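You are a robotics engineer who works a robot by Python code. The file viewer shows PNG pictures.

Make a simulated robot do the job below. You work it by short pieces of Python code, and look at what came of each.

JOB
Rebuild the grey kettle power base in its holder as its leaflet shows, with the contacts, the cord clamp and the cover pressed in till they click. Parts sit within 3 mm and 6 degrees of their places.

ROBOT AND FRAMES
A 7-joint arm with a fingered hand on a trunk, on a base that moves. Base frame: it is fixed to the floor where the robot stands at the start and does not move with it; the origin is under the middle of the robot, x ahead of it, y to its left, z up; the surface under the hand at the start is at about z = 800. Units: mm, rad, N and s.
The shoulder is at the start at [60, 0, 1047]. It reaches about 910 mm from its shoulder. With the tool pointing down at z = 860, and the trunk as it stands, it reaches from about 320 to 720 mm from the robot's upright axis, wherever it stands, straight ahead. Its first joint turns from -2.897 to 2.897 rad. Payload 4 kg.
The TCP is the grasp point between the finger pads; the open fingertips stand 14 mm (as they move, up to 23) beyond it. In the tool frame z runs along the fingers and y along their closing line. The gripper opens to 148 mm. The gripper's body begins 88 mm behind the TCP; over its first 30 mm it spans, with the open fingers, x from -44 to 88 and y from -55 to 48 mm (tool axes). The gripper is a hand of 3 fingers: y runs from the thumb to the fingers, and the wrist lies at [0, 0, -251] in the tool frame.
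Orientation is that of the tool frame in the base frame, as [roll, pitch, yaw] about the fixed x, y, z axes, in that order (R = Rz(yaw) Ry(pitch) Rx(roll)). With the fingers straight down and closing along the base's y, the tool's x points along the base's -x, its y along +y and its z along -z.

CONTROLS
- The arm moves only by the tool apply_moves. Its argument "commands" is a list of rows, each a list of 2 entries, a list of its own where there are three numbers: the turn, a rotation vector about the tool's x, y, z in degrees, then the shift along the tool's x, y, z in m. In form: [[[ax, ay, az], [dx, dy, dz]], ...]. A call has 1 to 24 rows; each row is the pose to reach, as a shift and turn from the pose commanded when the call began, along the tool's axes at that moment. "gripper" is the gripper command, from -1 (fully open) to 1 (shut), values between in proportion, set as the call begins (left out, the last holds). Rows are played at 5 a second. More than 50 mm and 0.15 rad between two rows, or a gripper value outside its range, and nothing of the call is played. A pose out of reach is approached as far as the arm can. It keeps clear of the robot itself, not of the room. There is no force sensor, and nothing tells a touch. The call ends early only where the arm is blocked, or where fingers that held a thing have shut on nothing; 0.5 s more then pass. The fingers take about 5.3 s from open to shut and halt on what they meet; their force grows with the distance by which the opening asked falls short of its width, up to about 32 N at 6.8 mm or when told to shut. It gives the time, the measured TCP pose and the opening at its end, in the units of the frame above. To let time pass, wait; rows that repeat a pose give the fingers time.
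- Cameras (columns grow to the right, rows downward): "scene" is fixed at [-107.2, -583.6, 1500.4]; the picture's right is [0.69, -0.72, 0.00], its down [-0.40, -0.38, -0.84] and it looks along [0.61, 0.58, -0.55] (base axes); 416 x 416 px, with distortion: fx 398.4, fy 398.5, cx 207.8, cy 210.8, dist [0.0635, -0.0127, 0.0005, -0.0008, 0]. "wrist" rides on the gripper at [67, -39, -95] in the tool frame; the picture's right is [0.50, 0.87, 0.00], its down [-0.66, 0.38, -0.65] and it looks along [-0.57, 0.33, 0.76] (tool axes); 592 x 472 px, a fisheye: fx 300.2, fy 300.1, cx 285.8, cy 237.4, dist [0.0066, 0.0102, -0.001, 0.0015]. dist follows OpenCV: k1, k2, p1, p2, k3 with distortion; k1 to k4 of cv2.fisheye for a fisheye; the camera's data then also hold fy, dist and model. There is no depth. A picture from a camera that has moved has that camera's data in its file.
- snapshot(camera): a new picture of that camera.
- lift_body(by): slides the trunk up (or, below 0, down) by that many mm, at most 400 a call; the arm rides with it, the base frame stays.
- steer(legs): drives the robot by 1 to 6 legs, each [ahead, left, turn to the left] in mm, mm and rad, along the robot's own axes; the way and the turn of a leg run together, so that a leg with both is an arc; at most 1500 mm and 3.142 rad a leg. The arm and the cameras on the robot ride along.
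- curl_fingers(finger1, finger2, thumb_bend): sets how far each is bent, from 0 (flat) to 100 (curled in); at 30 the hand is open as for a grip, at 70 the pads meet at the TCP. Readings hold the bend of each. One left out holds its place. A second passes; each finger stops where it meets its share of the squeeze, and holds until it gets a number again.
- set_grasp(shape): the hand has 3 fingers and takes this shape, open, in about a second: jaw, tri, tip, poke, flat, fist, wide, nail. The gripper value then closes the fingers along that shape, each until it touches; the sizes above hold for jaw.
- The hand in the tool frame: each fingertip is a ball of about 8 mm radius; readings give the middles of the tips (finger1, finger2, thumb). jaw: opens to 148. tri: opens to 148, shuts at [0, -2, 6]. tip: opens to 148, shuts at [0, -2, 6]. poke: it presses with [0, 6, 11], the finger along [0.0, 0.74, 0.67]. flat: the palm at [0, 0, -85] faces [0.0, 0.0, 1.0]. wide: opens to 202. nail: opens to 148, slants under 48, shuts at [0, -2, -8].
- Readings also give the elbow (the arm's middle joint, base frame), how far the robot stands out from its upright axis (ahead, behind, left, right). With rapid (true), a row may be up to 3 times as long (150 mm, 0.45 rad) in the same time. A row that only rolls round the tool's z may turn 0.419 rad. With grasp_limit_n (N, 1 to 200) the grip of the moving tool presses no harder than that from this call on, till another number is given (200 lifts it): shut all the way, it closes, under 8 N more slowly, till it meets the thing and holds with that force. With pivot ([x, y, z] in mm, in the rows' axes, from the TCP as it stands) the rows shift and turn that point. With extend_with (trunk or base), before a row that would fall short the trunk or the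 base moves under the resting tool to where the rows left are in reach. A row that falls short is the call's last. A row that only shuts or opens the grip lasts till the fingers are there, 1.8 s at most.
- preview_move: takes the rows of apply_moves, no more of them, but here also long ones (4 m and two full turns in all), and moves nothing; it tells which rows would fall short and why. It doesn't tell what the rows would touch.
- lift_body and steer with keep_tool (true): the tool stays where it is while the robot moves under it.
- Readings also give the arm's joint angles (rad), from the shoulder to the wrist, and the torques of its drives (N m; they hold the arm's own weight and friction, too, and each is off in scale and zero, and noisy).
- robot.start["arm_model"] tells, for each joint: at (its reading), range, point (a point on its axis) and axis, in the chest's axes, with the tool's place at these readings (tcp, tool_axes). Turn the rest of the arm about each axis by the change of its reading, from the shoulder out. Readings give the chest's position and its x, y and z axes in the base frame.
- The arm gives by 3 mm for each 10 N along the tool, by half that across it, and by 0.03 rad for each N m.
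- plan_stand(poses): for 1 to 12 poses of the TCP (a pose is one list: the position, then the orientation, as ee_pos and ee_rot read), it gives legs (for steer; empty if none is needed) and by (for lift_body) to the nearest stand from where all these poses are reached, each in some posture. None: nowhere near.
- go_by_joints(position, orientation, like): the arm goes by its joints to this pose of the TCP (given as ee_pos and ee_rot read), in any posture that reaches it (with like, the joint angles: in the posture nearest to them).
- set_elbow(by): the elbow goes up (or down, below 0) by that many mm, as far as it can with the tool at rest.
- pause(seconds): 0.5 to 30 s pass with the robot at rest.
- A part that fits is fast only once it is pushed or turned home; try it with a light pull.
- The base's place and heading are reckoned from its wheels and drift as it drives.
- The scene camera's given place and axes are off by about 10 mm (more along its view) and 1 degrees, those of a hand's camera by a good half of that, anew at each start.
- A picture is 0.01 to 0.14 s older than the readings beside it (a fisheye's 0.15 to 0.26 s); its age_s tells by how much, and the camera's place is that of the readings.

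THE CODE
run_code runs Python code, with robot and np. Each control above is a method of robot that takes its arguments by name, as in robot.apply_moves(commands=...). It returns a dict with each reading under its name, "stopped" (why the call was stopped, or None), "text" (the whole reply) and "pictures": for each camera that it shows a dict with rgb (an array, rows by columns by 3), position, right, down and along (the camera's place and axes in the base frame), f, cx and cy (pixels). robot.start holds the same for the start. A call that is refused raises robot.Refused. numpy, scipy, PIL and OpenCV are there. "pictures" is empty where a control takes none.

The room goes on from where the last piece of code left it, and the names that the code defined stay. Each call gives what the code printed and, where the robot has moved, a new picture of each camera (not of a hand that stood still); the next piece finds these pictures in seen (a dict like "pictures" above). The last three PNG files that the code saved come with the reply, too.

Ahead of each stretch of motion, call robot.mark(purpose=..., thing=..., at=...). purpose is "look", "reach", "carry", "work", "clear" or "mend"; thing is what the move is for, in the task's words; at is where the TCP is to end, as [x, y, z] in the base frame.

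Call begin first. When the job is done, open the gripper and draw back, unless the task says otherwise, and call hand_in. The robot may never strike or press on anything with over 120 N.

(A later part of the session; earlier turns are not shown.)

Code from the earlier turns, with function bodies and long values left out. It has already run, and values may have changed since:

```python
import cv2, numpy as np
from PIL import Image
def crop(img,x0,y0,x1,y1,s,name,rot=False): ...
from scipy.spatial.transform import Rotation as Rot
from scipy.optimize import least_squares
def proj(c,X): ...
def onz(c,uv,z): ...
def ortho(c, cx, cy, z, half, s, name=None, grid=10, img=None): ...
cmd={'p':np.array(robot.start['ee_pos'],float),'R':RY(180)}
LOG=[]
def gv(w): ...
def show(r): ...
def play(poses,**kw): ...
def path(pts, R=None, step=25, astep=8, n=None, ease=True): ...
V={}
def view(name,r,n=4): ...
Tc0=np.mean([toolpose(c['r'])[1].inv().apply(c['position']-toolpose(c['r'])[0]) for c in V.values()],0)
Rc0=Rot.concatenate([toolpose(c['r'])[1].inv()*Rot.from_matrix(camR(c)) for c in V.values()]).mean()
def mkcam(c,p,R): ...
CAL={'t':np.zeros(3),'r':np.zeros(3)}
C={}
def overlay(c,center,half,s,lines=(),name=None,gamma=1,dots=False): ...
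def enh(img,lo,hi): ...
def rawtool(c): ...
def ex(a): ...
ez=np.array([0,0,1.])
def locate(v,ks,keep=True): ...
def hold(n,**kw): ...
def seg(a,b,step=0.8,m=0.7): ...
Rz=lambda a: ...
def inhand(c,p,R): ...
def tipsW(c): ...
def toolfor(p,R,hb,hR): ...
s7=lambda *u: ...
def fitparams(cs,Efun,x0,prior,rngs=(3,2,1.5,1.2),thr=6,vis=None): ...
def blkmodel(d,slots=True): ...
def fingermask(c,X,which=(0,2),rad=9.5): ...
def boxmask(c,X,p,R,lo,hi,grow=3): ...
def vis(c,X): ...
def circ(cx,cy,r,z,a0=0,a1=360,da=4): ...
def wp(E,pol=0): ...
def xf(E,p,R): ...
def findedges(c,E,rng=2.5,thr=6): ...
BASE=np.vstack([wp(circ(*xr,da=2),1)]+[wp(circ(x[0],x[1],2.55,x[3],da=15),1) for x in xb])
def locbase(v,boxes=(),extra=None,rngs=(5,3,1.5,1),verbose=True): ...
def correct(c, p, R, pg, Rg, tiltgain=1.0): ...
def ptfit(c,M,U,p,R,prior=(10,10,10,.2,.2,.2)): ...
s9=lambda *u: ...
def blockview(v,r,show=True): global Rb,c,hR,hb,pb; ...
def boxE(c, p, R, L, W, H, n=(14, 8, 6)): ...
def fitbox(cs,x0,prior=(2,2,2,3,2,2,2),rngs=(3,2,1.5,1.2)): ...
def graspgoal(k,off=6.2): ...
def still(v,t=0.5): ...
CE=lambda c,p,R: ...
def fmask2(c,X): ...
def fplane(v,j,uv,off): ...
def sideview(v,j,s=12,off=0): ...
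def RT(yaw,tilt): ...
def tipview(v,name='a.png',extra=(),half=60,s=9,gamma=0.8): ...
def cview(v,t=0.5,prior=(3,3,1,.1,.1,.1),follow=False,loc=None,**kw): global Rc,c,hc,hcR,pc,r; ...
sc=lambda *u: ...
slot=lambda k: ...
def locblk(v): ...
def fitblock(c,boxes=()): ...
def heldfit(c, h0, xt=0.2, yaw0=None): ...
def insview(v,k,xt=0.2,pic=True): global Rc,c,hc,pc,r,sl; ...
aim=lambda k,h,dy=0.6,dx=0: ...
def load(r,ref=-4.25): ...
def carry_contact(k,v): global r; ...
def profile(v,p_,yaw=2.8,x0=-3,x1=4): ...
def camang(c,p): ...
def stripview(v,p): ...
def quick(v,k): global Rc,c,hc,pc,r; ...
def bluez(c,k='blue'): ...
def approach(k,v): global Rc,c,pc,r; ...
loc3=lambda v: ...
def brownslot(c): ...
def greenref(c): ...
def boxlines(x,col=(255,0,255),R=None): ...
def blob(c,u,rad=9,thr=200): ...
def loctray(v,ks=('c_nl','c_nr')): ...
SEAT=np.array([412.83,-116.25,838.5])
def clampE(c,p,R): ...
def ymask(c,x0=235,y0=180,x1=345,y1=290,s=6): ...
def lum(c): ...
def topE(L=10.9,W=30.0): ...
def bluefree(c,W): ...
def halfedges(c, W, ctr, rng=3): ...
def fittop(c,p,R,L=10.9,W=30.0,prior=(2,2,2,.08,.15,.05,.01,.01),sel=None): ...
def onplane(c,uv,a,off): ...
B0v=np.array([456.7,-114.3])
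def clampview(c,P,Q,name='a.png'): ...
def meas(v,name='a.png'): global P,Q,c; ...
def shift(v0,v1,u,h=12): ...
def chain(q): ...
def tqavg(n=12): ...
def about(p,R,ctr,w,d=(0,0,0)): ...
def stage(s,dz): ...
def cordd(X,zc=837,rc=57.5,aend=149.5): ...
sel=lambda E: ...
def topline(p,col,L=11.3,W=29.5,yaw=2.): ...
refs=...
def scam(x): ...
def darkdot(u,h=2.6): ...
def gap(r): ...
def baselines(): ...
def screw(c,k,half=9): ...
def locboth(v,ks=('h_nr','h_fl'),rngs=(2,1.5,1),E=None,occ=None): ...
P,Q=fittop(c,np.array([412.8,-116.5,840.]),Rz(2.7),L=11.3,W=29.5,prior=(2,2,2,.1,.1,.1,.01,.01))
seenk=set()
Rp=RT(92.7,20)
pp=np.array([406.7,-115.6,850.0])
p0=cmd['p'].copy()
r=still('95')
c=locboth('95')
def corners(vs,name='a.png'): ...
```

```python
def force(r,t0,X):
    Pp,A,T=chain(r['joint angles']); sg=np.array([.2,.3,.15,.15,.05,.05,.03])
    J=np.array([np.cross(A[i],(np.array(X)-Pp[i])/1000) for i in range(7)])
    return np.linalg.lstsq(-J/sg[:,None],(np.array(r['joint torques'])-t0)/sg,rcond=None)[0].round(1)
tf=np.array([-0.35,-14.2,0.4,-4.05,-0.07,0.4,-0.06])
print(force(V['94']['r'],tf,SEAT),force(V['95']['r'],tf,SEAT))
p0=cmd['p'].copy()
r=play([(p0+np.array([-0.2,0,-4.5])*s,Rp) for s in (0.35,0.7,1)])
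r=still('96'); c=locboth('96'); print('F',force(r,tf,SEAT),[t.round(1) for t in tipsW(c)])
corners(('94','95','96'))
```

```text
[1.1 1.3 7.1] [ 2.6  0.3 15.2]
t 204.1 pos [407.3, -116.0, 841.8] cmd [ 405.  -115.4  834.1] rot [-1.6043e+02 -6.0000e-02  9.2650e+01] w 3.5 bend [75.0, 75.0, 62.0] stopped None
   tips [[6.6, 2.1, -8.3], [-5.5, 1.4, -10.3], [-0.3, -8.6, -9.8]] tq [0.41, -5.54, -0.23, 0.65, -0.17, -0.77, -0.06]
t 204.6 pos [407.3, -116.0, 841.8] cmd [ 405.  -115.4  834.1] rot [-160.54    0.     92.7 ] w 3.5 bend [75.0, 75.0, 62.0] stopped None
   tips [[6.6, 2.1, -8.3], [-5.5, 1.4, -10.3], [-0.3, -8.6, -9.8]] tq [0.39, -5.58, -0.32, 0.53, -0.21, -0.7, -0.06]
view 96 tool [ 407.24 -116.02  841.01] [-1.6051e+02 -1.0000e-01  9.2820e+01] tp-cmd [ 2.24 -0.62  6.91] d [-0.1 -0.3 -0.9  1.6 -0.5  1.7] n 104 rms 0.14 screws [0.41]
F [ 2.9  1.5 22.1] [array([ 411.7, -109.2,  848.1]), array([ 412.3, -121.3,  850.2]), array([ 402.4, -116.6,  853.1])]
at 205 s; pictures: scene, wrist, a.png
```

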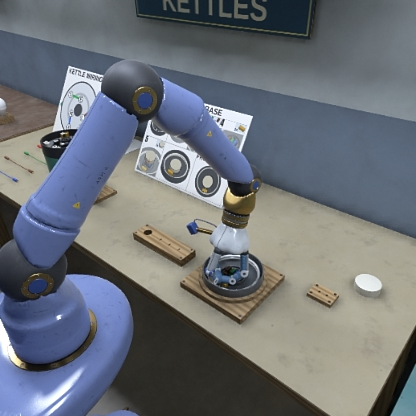

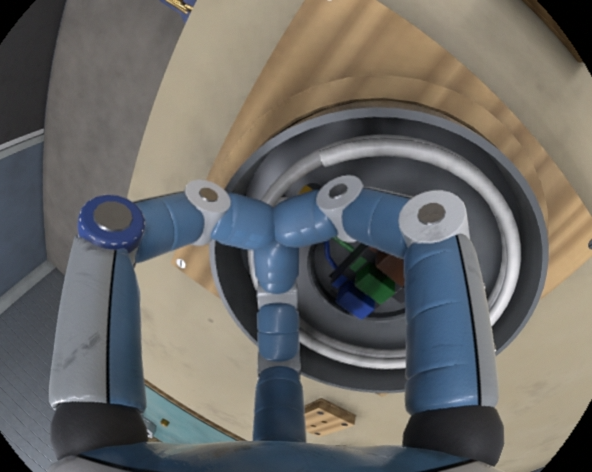

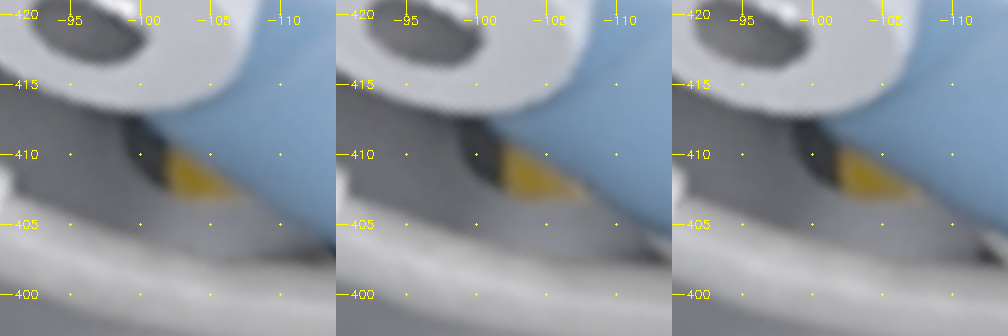

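```python
print('jaw33',onplane(C['7'],(375.5,166),30,9),onplane(C['7'],(446,211),30,10),V['7']['r']['fingertips'][0])
print('jaw66',onplane(C['2'],(410,157),30,9),onplane(C['2'],(478,210),30,10),V['2']['r']['fingertips'][0])
print('jaw33 thumb',onplane(C['7'],(203,191),-90,9),onplane(C['7'],(108,214),-90,10))
print('nail40',onplane(C['93'],(402,171),30,9),onplane(C['93'],(495,208),30,10),V['93']['r']['fingertips'][0])
def fingerpts(shape,w):
    r_=(w+16)/2
    if shape=='jaw':
        j0=np.array(onplane(C['7'],(375.5,166),30,9)); j1=np.array(onplane(C['2'],(410,157),30,9)); m0=np.array(onplane(C['7'],(446,211),30,10)); m1=np.array(onplane(C['2'],(478,210),30,10))
        s=(r_-20.6)/(40.3-20.6); K=[np.array([r_,6.]),j0+(j1-j0)*s,m0+(m1-m0)*s]
    else: K=[np.array([r_,-8.5]),np.array([r_+21.2,-14.]),np.array([62.4+(r_-24.3)*.6,-44.6])]
    pr=np.array([K[0]+(K[1]-K[0])*s for s in np.linspace(0,1,6)]+[K[1]+(K[2]-K[1])*s for s in np.linspace(.15,1,7)])
    return [np.c_[pr[:,0]*np.cos(np.radians(a)),pr[:,0]*np.sin(np.radians(a)),pr[:,1]] for a in (30,150,-90)]
def clear(p,R,shape,w):
    out=[]
    for F in fingerpts(shape,w):
        X=p+R.apply(F); rad=np.linalg.norm(X[:,:2]-B0v,axis=1); a=np.degrees(np.arctan2(X[:,1]-B0v[1],X[:,0]-B0v[0]))
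        zc=837-5.5*((153-a)%360)/360
        out.append((round(np.hypot(rad-57.5,np.maximum(X[:,2]-zc,0)).min()-10.6,1).item(),round(np.hypot(np.maximum(abs(rad-72.5)-1.5,0),np.maximum(X[:,2]-847.1,0)).min()-8.5,1).item()))
    return out
for t in (28,32,36,40):
    Rq=RT(92.7,t); pq=np.array([412.8,-116.25,836.5])+2*ex(2.7)-Rq.apply([0,11.5,5.3])
    print(t,pq.round(1),clear(pq,Rq,'jaw',41),clear(pq,Rq,'jaw',33),clear(pq,Rq,'jaw',26)[2])
```

```text
jaw33 (np.float64(42.531900348630906), np.float64(-8.124768753315536)) (np.float64(53.276349413159686), np.float64(-41.20577854374032)) [22.2, 11.2, 4.7]
jaw66 (np.float64(53.951757965196535), np.float64(-11.674748100543297)) (np.float64(60.19919666497741), np.float64(-45.1955747738782)) [35.1, 19.7, 7.0]
jaw33 thumb (np.float64(32.385083184944335), np.float64(-14.922508552150376)) (np.float64(53.21345166431776), np.float64(-41.062793261407684))
nail40 (np.float64(49.16823685790791), np.float64(-16.976704617880657)) (np.float64(64.04804375395771), np.float64(-46.842559297746035)) [25.0, 14.2, -7.6]
28 [ 407.1 -116.5  846.6] [(-0.0, 14.9), (0.3, 15.1), (19.7, -0.1)] [(0.9, 15.7), (0.7, 15.8), (16.0, -2.8)] (12.8, -4.5)
32 [ 407.9 -116.5  847.1] [(-0.1, 15.1), (0.2, 15.3), (20.8, 1.8)] [(0.8, 15.7), (0.6, 15.8), (17.1, -0.6)] (13.9, -2.4)
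36 [ 408.6 -116.4  847.5] [(-0.3, 15.3), (0.0, 15.5), (21.8, 3.9)] [(0.7, 15.6), (0.6, 15.7), (18.2, 1.5)] (15.0, -0.2)
40 [ 409.4 -116.4  848. ] [(-0.4, 15.2), (-0.1, 15.3), (22.9, 6.1)] [(0.7, 15.6), (0.5, 15.7), (19.3, 3.5)] (16.2, 1.9)
at 205 s; pictures: none, as the robot has not moved
```

```python
robot.mark(purpose='clear',thing='cord clamp',at=[409.,-116.,885.])
p0=cmd['p'].copy()
r=play([(p0+[0.6,0,6],Rp),(p0+[1.5,0,13],Rp)]+[(np.array([406.5+2.5*s,-115.4-0.4*s,847+38*s]),RT(92.7,20+3*s)) for s in (0.3,0.65,0.9,1)])
r=robot.set_grasp(shape='jaw'); show(r)
r=still('97'); c=locboth('97',ks=('h_nr','h_fl','h_nl'))
P,Q=fittop(c,np.array([412.8,-116.3,839.]),Rz(2.7),L=11.3,W=29.5,prior=(2,2,2,.1,.1,.1,.01,.01))
fittop(c,np.array([412.8,-116.5,838.6]),Rz(2.7),L=11.3,W=29.5,prior=(2,2,.01,.001,.001,.1,1,1))
overlay(c,SEAT,60,8,boxlines(np.r_[SEAT,2.7,11.3,29.5,9.75],(0,255,0))[:1],'a.png',gamma=.8);
```

```text
t 206.3 pos [408.1, -116.1, 886.2] cmd [ 409.  -115.8  885. ] rot [-1.5699e+02  6.0000e-02  9.2650e+01] w 0.3 bend [74.0, 75.0, 63.0] stopped None
   tips [[6.7, 3.7, -7.6], [-6.3, 4.2, -8.1], [-0.1, -8.1, -9.2]] tq [-0.3, -14.02, 0.39, -4.37, -0.08, 0.53, -0.08]
t 207.2 pos [408.1, -116.1, 886.0] cmd [ 409.  -115.8  885. ] rot [-1.5699e+02  6.0000e-02  9.2650e+01] w 144.5 bend [30.0, 31.0, 32.0] stopped None
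   tips [[70.3, 41.2, 6.8], [-68.6, 40.7, 6.9], [-0.1, -80.2, 7.0]] tq [-0.35, -13.5, 0.48, -4.58, -0.09, 0.48, -0.04]
t 207.7 pos [408.1, -116.1, 886.0] cmd [ 409.  -115.8  885. ] rot [-1.5699e+02  6.0000e-02  9.2650e+01] w 147.9 bend [29.0, 29.0, 30.0] stopped None
   tips [[70.9, 41.6, 6.0], [-71.8, 41.9, 6.5], [-0.2, -82.7, 6.9]] tq [-0.42, -13.66, 0.46, -4.49, -0.09, 0.48, -0.07]
view 97 tool [ 408.26 -115.07  884.92] [-157.04   -0.17   92.64] tp-cmd [-0.74  0.73 -0.08] d [-0.1  0.5 -0.9  3.4 -0.9 -0.8] n 121 rms 0.14 screws [0.63 0.17 0.24]
top [ 412.75 -117.12  837.05] [-1.68  2.94  0.71] LW 11.3 29.5 sd [0.02 0.23 0.52] [0.51 1.01 0.15] 98 rms 0.22
top [ 412.69 -116.46  838.6 ] [0.   0.01 1.03] LW 11.12 29.57 sd [0.02 0.02 0.01] [0.06 0.06 0.13] 98 rms 0.22
at 208 s; pictures: scene, wrist, a.png
```

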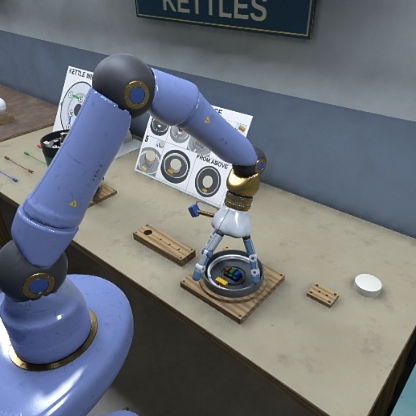

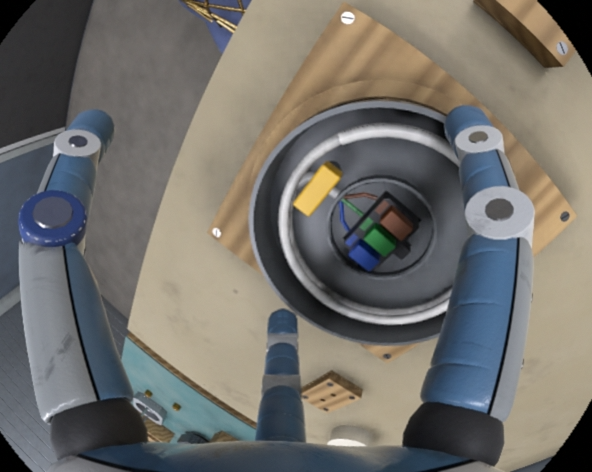

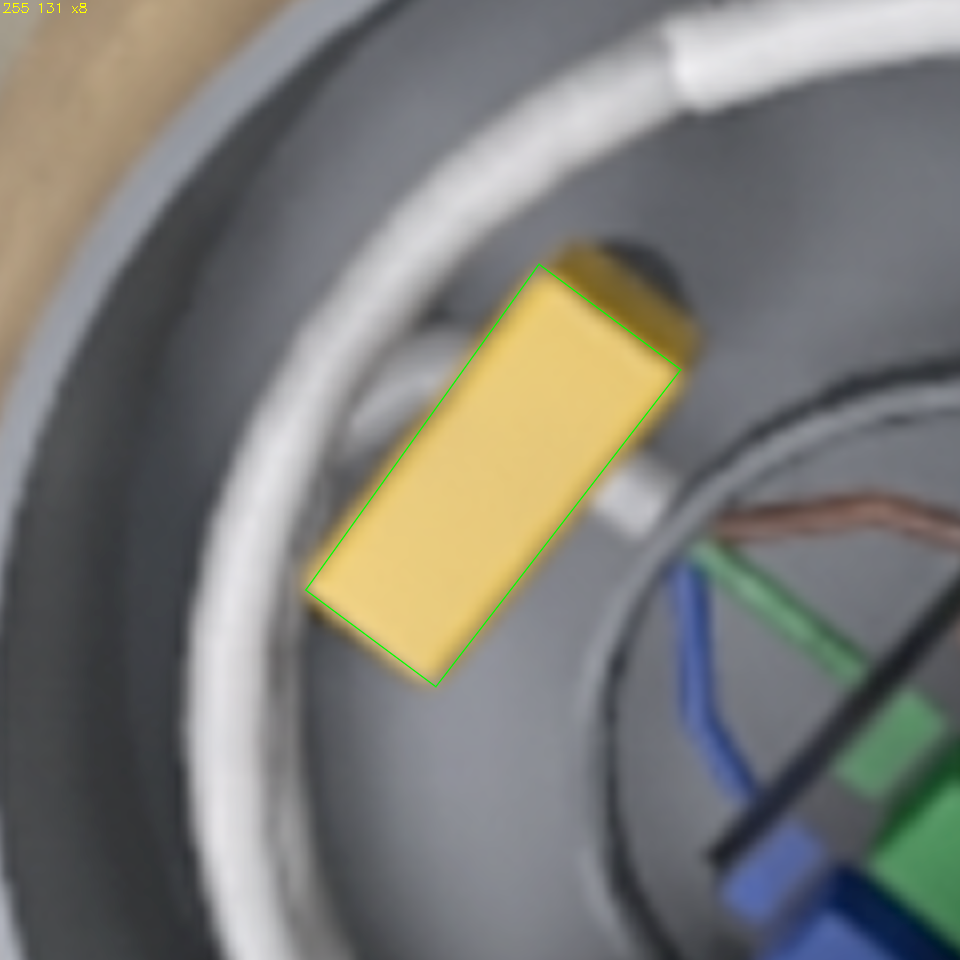

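```python
Rq=RT(92.2,38); pq=np.array([412.7,-116.4,836.8])+2.5*ex(2.2)-Rq.apply([0,11.5,5.3]); pq+=[-0.5,0.6,1.6]
robot.mark(purpose='reach',thing='cord clamp',at=[float(a) for a in pq])
r=play(path([pq+[0,0,15]],Rq,n=19),gripper=gv(41),grasp_limit_n=10)
r=still('98'); c=locboth('98',ks=('h_nr','h_fl','h_nl')); print([t.round(1) for t in tipsW(c)])
tq0=np.array(r['joint torques'])
P,Q=fittop(c,np.array([412.8,-116.5,838.6]),Rz(1.2),L=11.3,W=29.5,prior=(2,2,.01,.001,.001,.1,.01,.01))
tipview('98','a.png',[(seg(t,t-[0,0,15],1)[:,:3],(0,255,0)) for t in tipsW(c)[:2]],half=70,s=7);
```

```text
t 211.9 pos [409.3, -116.6, 862.2] cmd [ 408.9 -115.9  864.7] rot [-1.4221e+02  1.1000e-01  9.2070e+01] w 40.8 bend [59.0, 59.0, 59.0] stopped None
   tips [[23.9, 14.2, 6.1], [-24.6, 14.0, 5.9], [-0.4, -27.8, 5.7]] tq [-0.47, -16.56, 0.4, -4.06, -0.14, 0.62, -0.04]
t 212.4 pos [409.2, -116.7, 862.3] cmd [ 408.9 -115.9  864.7] rot [-1.4221e+02  1.1000e-01  9.2070e+01] w 40.8 bend [59.0, 59.0, 59.0] stopped None
   tips [[23.9, 14.2, 6.1], [-24.6, 14.0, 5.9], [-0.4, -27.8, 5.7]] tq [-0.39, -16.11, 0.54, -4.31, -0.11, 0.7, -0.06]
view 98 tool [ 408.87 -118.66  860.78] [-1.4237e+02  4.0000e-02  9.1730e+01] tp-cmd [-0.03 -2.74 -3.88] d [-0.3 -2.1 -1.8  1.3 -2.5 -6.4] n 60 rms 0.32 screws [0.3  0.29]
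[array([415.7, -94.6, 847.3]), array([ 417.1, -143. ,  847.6]), array([ 383.4, -119.8,  873.2])]
top [ 413.05 -117.72  838.6 ] [0.   0.   1.14] LW 11.3 29.5 sd [0.02 0.03 0.01] [0.06 0.06 0.14] 73 rms 0.24
at 212 s; pictures: scene, wrist, a.png
```

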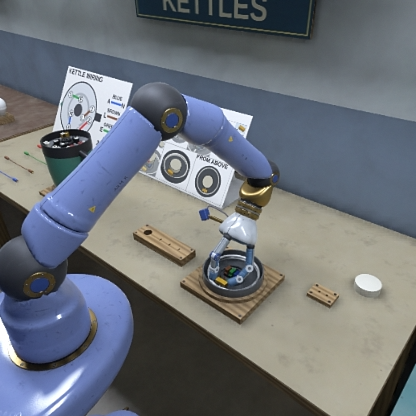

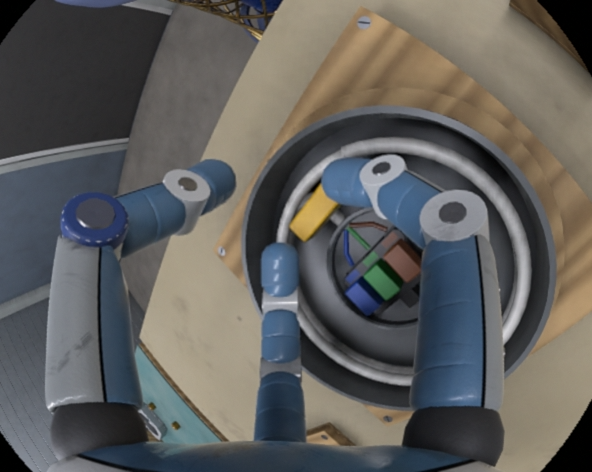

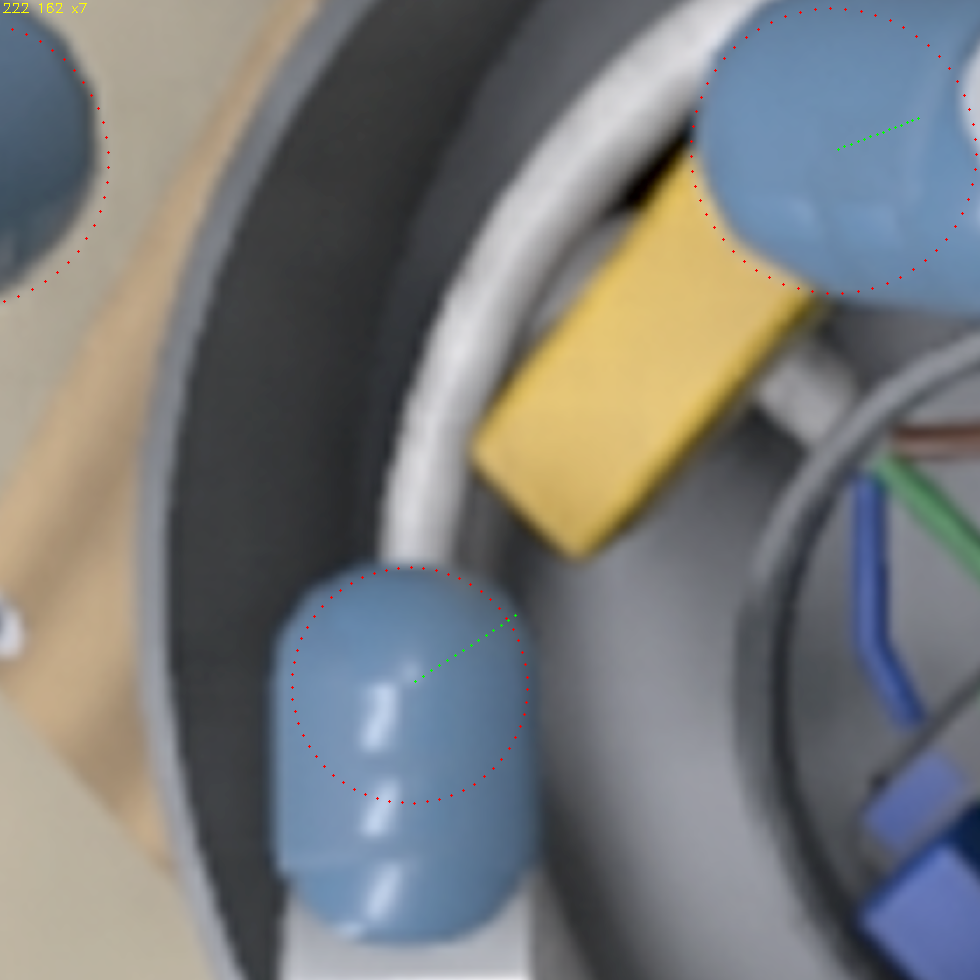

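```python
c=locbase('98'); print([t.round(1) for t in tipsW(c)])
print([(k,)+tuple(np.round(a,2) for a in screw(c,k,6)[1:]) for k in ('h_nr','h_nl')])
P,Q=fittop(c,np.array([412.8,-116.5,838.6]),Rz(1.2),L=11.3,W=29.5,prior=(2,2,.01,.001,.001,.1,.01,.01),sel=lambda E:E[:,1]<6)
d=dict(c); d['rgb']=(255*(enh(c['rgb'],5,215)/255.)**0.55).astype(np.uint8)
overlay(d,(390,250),165,3,baselines()+refs[1:]+boxlines(np.r_[SEAT,2.7,11.3,29.5,9.75])[:1],'a.png');
```

```text
view 98 tool [ 408.82 -116.29  862.71] [-1.4221e+02  1.4000e-01  9.2100e+01] tp-cmd [-0.08 -0.36 -1.94] d [-0.4  0.3  0.1 -0.5  0.1  0.1] n 115 rms 0.11
[array([415.4, -92.2, 849.1]), array([ 417.2, -140.6,  849.5]), array([ 383.4, -117.6,  875.2])]
[('h_nr', array([-0.69, -0.56,  0.  ]), np.float64(3.7)), ('h_nl', array([ 1.69, -4.56,  0.  ]), np.float64(4.0))]
top [ 412.67 -116.7   838.6 ] [-0.    0.    0.62] LW 11.3 29.5 sd [0.02 0.03 0.01] [0.06 0.06 0.2 ] 60 rms 0.21
at 212 s; pictures: a.png
```

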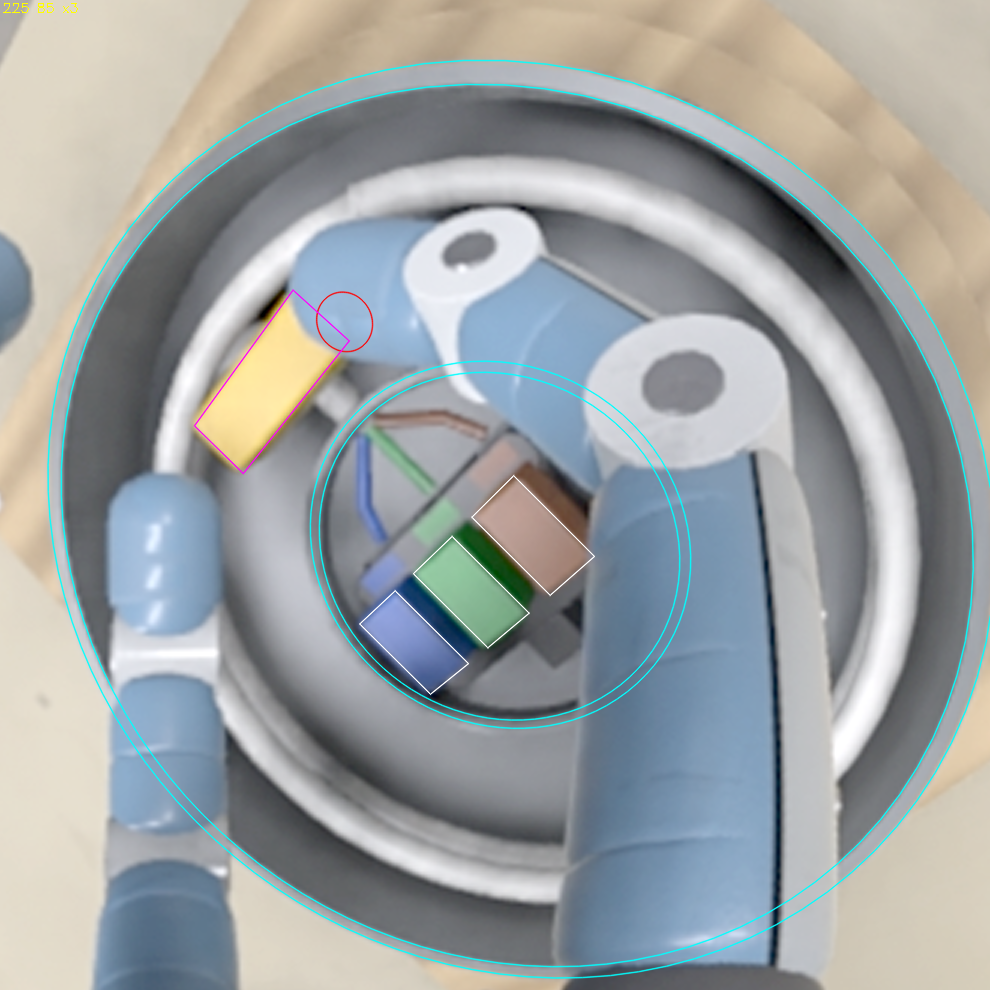

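```python
p0=cmd['p'].copy()
r=play([(p0+[0,0,-z],Rq) for z in (4,9,12.5,14.5)])
print('F',force(r,tq0,SEAT))
if abs(force(r,tq0,SEAT)[2])<5:
    robot.mark(purpose='work',thing='cord clamp',at=[float(a) for a in cmd['p']+[0,0,3]])
    r=hold(1,gripper=gv(28)); view('99',r); c=locbase('99'); print('F',force(r,tq0,SEAT),[t.round(1) for t in tipsW(c)])
    fittop(c,np.array([412.8,-116.5,838.6]),Rz(1.2),L=11.3,W=29.5,prior=(2,2,.01,.001,.001,.1,.01,.01),sel=lambda E:E[:,1]<10)
    p0=cmd['p'].copy()
    r=play([(p0+[0.5*z/3,0,z],Rq) for z in (1.5,3)])
    r=still('100'); c=locbase('100'); print('F',force(r,tq0,SEAT),[t.round(1) for t in tipsW(c)])
    fittop(c,np.array([412.8,-116.5,838.6]),Rz(1.2),L=11.3,W=29.5,prior=(2,2,.01,.001,.001,.1,.01,.01),sel=lambda E:E[:,1]<10)
    Image.fromarray(np.hstack([overlay(C[v],SEAT,55,5,boxlines(np.r_[412.7,-116.5,838.6,1,11.3,29.5,9.75],(0,255,0))[:1],None,gamma=.7) for v in ('99','100')])).save('a.png')
```

```text
t 213.4 pos [410.3, -115.8, 848.5] cmd [ 408.9 -115.9  850.2] rot [-1.4221e+02  1.1000e-01  9.2070e+01] w 41.3 bend [59.0, 59.0, 59.0] stopped None
   tips [[23.9, 14.2, 6.1], [-24.6, 14.0, 5.9], [-0.4, -27.8, 5.7]] tq [-0.32, -16.42, 0.41, -3.87, -0.1, 0.65, -0.05]
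F [0.4 0.  0.7]
t 214.6 pos [410.2, -115.9, 847.6] cmd [ 408.9 -115.9  850.2] rot [-1.4221e+02  1.1000e-01  9.2070e+01] w 30.7 bend [63.0, 62.0, 63.0] stopped None
   tips [[19.6, 10.7, 5.4], [-21.0, 9.0, 5.2], [0.1, -13.8, 2.5]] tq [-0.1, -16.61, 0.17, -3.34, -0.23, 1.55, -0.06]
view 99 tool [ 411.14 -115.77  846.14] [-1.4237e+02  7.0000e-02  9.2090e+01] tp-cmd [ 2.24  0.16 -4.01] d [ 0.9 -0.2 -1.5  0.  -2.8 -0.1] n 110 rms 0.27
F [ 2.7  0.  -2.1] [array([415.6, -96. , 835.3]), array([ 415.9, -136.6,  836.6]), array([ 398.7, -116.1,  852.6])]
top [ 412.54 -116.83  838.6 ] [-0.    0.04  1.93] LW 11.31 29.5 sd [0.02 0.03 0.01] [0.06 0.06 0.15] 68 rms 0.26
t 215.3 pos [410.1, -116.7, 851.5] cmd [ 409.4 -115.9  853.2] rot [-1.4227e+02  6.0000e-02  9.2070e+01] w 30.7 bend [63.0, 63.0, 64.0] stopped None
   tips [[20.0, 9.2, 4.6], [-21.3, 8.9, 4.0], [0.1, -13.8, 2.5]] tq [0.16, -16.74, -0.06, -2.9, -0.3, 1.7, -0.07]
t 215.8 pos [410.1, -116.7, 851.5] cmd [ 409.4 -115.9  853.2] rot [-1.4221e+02  6.0000e-02  9.2070e+01] w 30.7 bend [63.0, 63.0, 64.0] stopped None
   tips [[20.0, 9.2, 4.6], [-21.3, 8.9, 4.0], [0.1, -13.8, 2.5]] tq [0.12, -16.39, -0.03, -3.21, -0.3, 1.64, -0.06]
view 100 tool [ 411.37 -115.98  846.01] [-1.4238e+02  1.4000e-01  9.2080e+01] tp-cmd [ 1.97 -0.05 -7.14] d [ 1.1  0.4 -5.7 -1.2 -2.5  0.1] n 111 rms 0.22
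F [ 3.2  0.3 -2. ] [array([415.1, -95.8, 836.7]), array([ 416.8, -137.1,  837.5]), array([ 398.9, -116.3,  852.5])]
top [ 412.48 -117.14  838.6 ] [-0.    0.05  2.33] LW 11.32 29.5 sd [0.02 0.03 0.01] [0.06 0.06 0.14] 68 rms 0.24
at 216 s; pictures: scene, wrist, a.png
```

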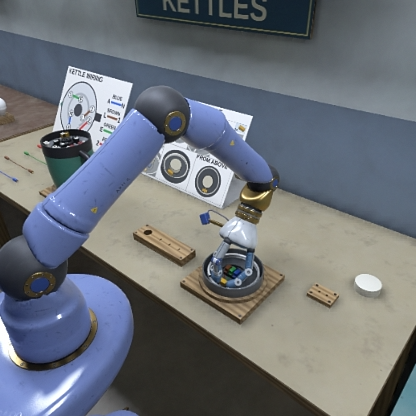

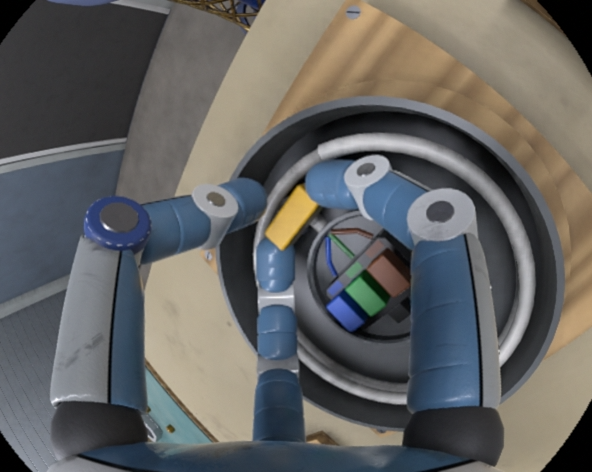

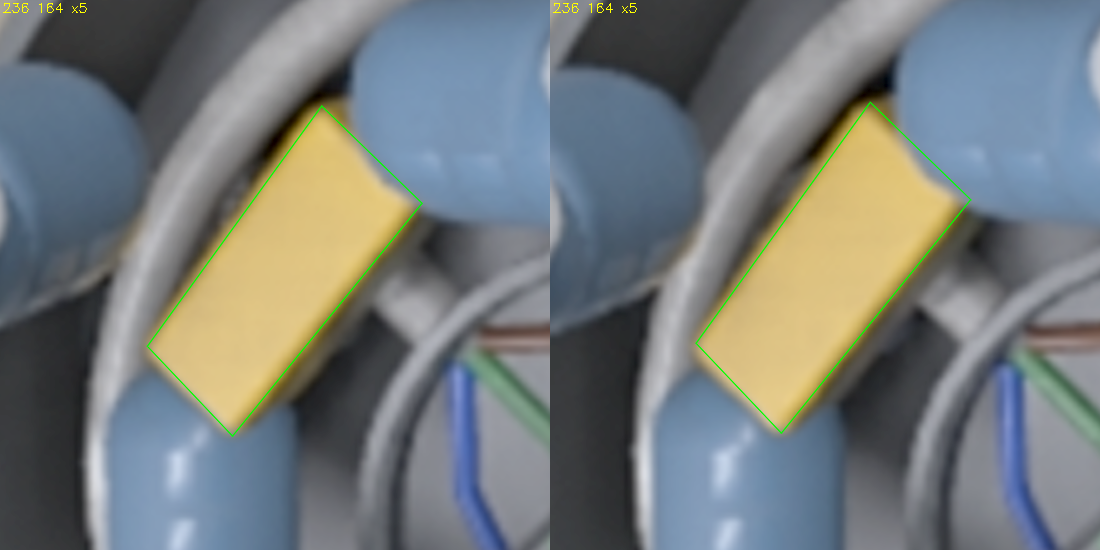

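```python
p0=cmd['p'].copy()
r=play([(p0+np.array([2.0,0,-1.0])*s,Rq) for s in (0.5,1)])
r=still('101',1.0); c=locbase('101'); print('F',force(r,tq0,SEAT),[t.round(1) for t in tipsW(c)])
fittop(c,np.array([412.8,-116.5,838.6]),Rz(1.2),L=11.3,W=29.5,prior=(2,2,.01,.001,.001,.1,.01,.01),sel=lambda E:E[:,1]<10)
for nm,u,h in (('holder screw',(353,14),9),('cord end',(320,150),12),('contacts',(366,295),20),('wire',(332,238),10),('clamp',(280,236),12)): print(nm,[shift('99',v,u,h) for v in ('100','101')])
Image.fromarray(np.hstack([overlay(C[v],SEAT,55,5,boxlines(np.r_[412.7,-116.5,838.6,1,11.3,29.5,9.75],(0,255,0))[:1],None,gamma=.7) for v in ('100','101')])).save('a.png')
```

```text
t 216.3 pos [411.2, -116.2, 849.5] cmd [ 411.4 -115.9  852.2] rot [-1.4221e+02  6.0000e-02  9.2070e+01] w 30.6 bend [63.0, 63.0, 64.0] stopped None
   tips [[20.0, 9.2, 4.6], [-21.3, 8.9, 4.0], [0.1, -13.8, 2.5]] tq [-0.17, -16.56, -0.03, -3.3, -0.25, 1.44, -0.05]
t 217.3 pos [411.1, -116.1, 849.6] cmd [ 411.4 -115.9  852.2] rot [-1.4221e+02  1.1000e-01  9.2070e+01] w 30.6 bend [63.0, 63.0, 64.0] stopped None
   tips [[20.0, 9.2, 4.6], [-21.3, 8.9, 4.0], [0.1, -13.8, 2.5]] tq [-0.13, -16.59, 0.03, -3.38, -0.25, 1.54, -0.04]
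view 101 tool [ 411.8  -115.83  846.46] [-1.4233e+02  8.0000e-02  9.2080e+01] tp-cmd [ 0.4   0.1  -5.69] d [ 0.6  0.2 -3.5  0.4 -2.4  0. ] n 108 rms 0.32
F [ 2.6  0.2 -2. ] [array([415.5, -95.7, 837.2]), array([ 417.2, -137. ,  837.9]), array([ 399.4, -116.2,  852.9])]
top [ 412.49 -117.58  838.6 ] [-0.01  0.05  2.7 ] LW 11.32 29.5 sd [0.02 0.03 0.01] [0.06 0.06 0.17] 68 rms 0.3
holder screw [array([3.03, 1.68]), array([0.6, 0.3])]
cord end [array([-1.27, -0.44]), array([-2.36, -0.97])]
contacts [array([-0.46,  0.15]), array([ 0.11, -1.47])]
wire [array([-0.28,  0.06]), array([-1.02, -1.1 ])]
clamp [array([-0.53, -0.15]), array([-1.25, -0.23])]
at 217 s; pictures: scene, wrist, a.png
```

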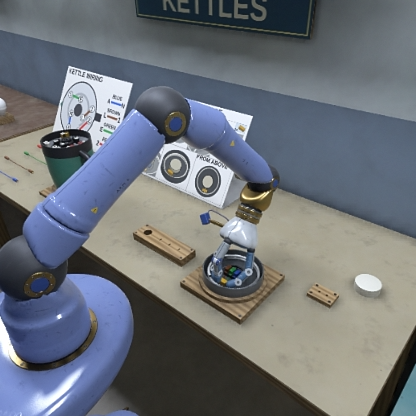

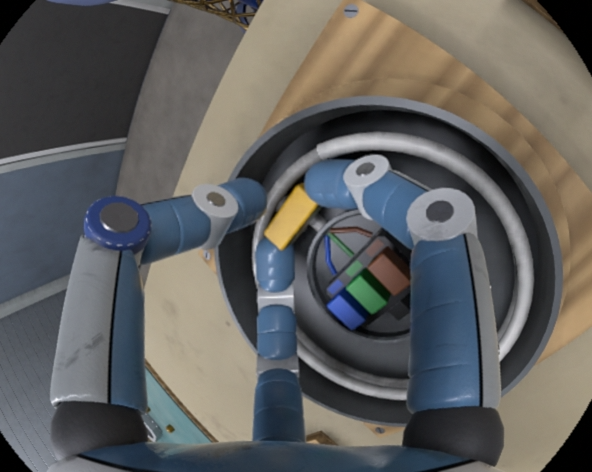

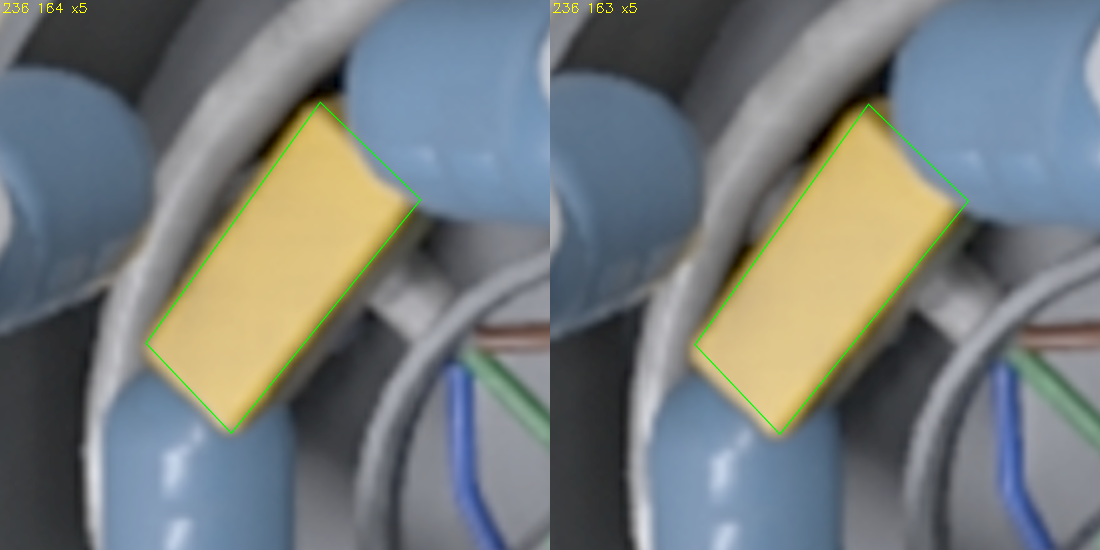

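```python
r=still('102',1.5)
for nm,u,h in (('holder screw',(353,14),9),('cord end',(320,150),12),('contacts',(366,295),20),('wire',(332,238),10),('clamp',(280,236),12)): print(nm,shift('101','102',u,h))
def locfree(v):
    p0,R0=rawtool(V[v]); c0=C[v] if v in C else locbase(v,verbose=False)
    E=np.vstack([BASE[:180]]+[np.c_[e,np.zeros(len(e))] for e in [circ(*B0v,32,828,170,215,3),circ(*B0v,30.3,828,200,330,4)]])
    def cam(x):
        dR=Rot.from_rotvec(x[3:]/1000); p=p0+x[:3];R=dR*R0
        c=mkcam(V[v],p+R.apply(Tc0+CAL['t']),R*Rc0*Rot.from_rotvec(CAL['r']/1000)); c['tp']=p;c['tR']=R; return c
    x=np.r_[c0['tp']-p0,0,0,0]
    for rng in (2,1.5,1):
        c=cam(x); q,n,ok=findedges(c,E,rng,15); ok&=fingermask(c,E[:,:3],(0,1,2))
        def f(x):
            e=((proj(cam(x),E[ok,:3])-q[ok])*n[ok]).sum(1)/0.3
            return np.r_[e/(1+(e/rng)**2)**.4,x[:3]/5,x[3:5]/30,x[5]/1]
        o=least_squares(f,x);x=o.x
    c=cam(x); print(v,'d',x.round(1),'rms',(0.3*np.sqrt(np.mean(o.fun[:-6]**2))).round(2),end=' ')
    fittop(c,np.array([412.8,-116.5,838.6]),Rz(1.2),L=11.3,W=29.5,prior=(2,2,.01,.001,.001,.1,.01,.01),sel=lambda E:E[:,1]<6)
    return c
cf={v:locfree(v) for v in ('98','99','100','101','102')}
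o=[]
for v in ('98','99','102'):
    d=dict(cf[v]); d['rgb']=(255*(enh(d['rgb'],5,215)/255.)**0.6).astype(np.uint8); o.append(ortho(d,414,-118,828.7,24,8,None,10))
Image.fromarray(np.hstack(o)).save('a.png')
```

```text
t 218.8 pos [411.2, -116.1, 849.6] cmd [ 411.4 -115.9  852.2] rot [-1.4221e+02  1.1000e-01  9.2070e+01] w 30.6 bend [63.0, 63.0, 64.0] stopped None
   tips [[20.0, 9.2, 4.6], [-21.3, 8.9, 4.0], [0.1, -13.8, 2.5]] tq [-0.08, -16.53, 0.06, -3.38, -0.26, 1.53, -0.07]
holder screw [0.06 0.03]
cord end [-0.03 -0.  ]
contacts [0.   0.01]
wire [0.04 0.13]
clamp [-0.02 -0.04]
98 d [-0.4  0.3  0.1 -2.   0.4  0. ] rms 0.13 top [ 412.67 -116.69  838.6 ] [-0.   0.   0.6] LW 11.3 29.5 sd [0.02 0.03 0.01] [0.06 0.06 0.2 ] 60 rms 0.21
99 d [  0.7  -0.3  -1.9  -0.  -14.4   0. ] rms 0.14 top [ 412.48 -116.65  838.6 ] [-0.    0.03  1.87] LW 11.31 29.5 sd [0.02 0.03 0.01] [0.06 0.06 0.18] 60 rms 0.23
100 d [ 0.9  0.5 -6.2 -7.  -7.4  0. ] rms 0.15 top [ 412.43 -116.82  838.6 ] [-0.01  0.03  2.26] LW 11.31 29.5 sd [0.02 0.03 0.01] [0.06 0.06 0.17] 60 rms 0.2
101 d [ -0.1   0.1  -5.1 -11.9 -18.7   0. ] rms 0.21 top [ 412.42 -116.59  838.6 ] [-0.    0.03  2.01] LW 11.31 29.5 sd [0.02 0.03 0.01] [0.06 0.06 0.17] 60 rms 0.22
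102 d [ -0.1   0.1  -5.1 -10.3 -18.4   0. ] rms 0.21 top [ 412.45 -116.63  838.6 ] [-0.01  0.03  1.83] LW 11.3 29.5 sd [0.02 0.04 0.01] [0.06 0.06 0.17] 60 rms 0.22
at 219 s; pictures: scene, wrist, a.png
```

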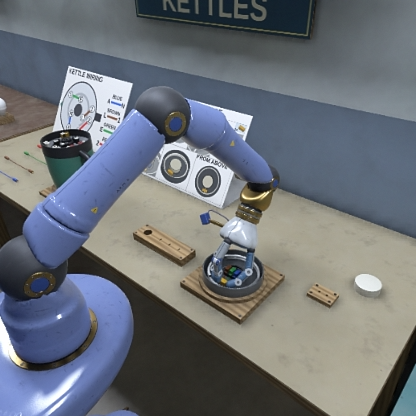

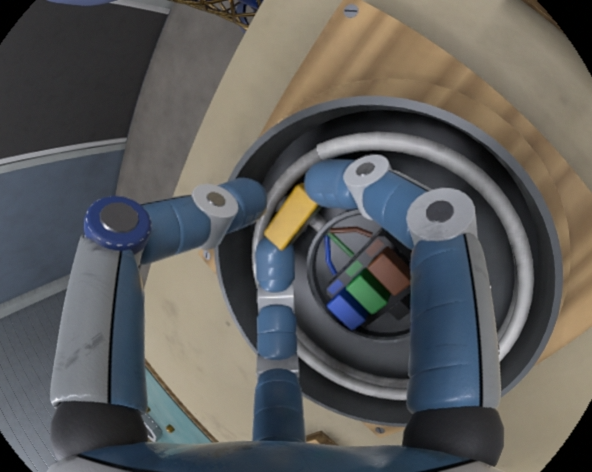

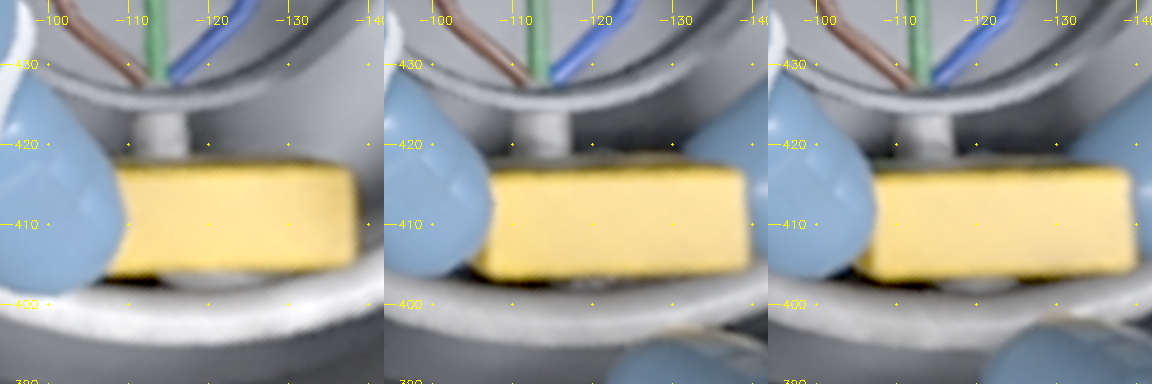

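```python
p0,R0=cmd['p'].copy(),cmd['R']
robot.mark(purpose='work',thing='cord clamp',at=[float(a) for a in p0+[-0.4,0,-6]])
r=play([about(p0,R0,[415,-116,838],-0.9*s*ez,np.array([-0.4,0,-6.0])*s) for s in (0.35,0.7,1)])
print('F',force(r,tq0,SEAT)); view('103',r); locbase('103',verbose=False); locfree('103')
# cover, from the pictures taken at the clamp's tray
for v in ('80','82','85'):
    c=C[v]
    print(v,c['position'].round(1))
def covE(x): return np.vstack([circ(x[0],x[1],x[3],x[2],0,360,5)])
X=onz(C['80'],np.array([[365.5,360.]]),822); print(X)
xc=fitparams([lum(C[v]) for v in ('80','82','85','1','7')],covE,[X[0],X[1],822,29.5],(5,5,5,3),rngs=(5,3,2,1.5))
o=[overlay(C[v],np.r_[xc[:2],812],56,4,[(circ(xc[0],xc[1],xc[3],z,0,364)[:,:3],(255,0,0)) for z in (xc[2],799.5)],None) for v in ('80','85','7','1')]
Image.fromarray(np.vstack([np.hstack(o[:2]),np.hstack(o[2:])])).save('a.png')
crop(V['2']['rgb'],470,180,592,400,5,'b.png',rot=True)
crop(V['1']['rgb'],400,215,592,330,6,'c.png',rot=True)
```

```text
t 219.7 pos [410.5, -115.9, 845.4] cmd [ 411.  -115.9  846.2] rot [-1.4215e+02  1.1000e-01  9.1620e+01] w 30.8 bend [63.0, 63.0, 64.0] stopped None
   tips [[20.9, 8.4, 4.4], [-20.3, 8.1, 5.5], [0.1, -13.8, 2.5]] tq [-0.14, -16.38, 0.02, -3.24, -0.22, 1.18, -0.06]
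F [ 2.3  0.3 -0.3]
103 d [ 1.4 -0.3 -0.8 -0.5 -9.4  0. ] rms 0.14 top [ 412.44 -116.91  838.6 ] [-0.    0.02  2.31] LW 11.31 29.5 sd [0.02 0.03 0.01] [0.06 0.06 0.2 ] 60 rms 0.22
80 [ 539.8 -236.2  934.1]
82 [ 540.4 -236.   914.2]
85 [ 540.  -234.1  949.2]
[ 656.22500627 -359.6277648   822.        ]
params [ 660.05 -363.8   820.69   29.58] rms 0.26 336
at 220 s; pictures: scene, wrist, a.png, b.png, c.png
```

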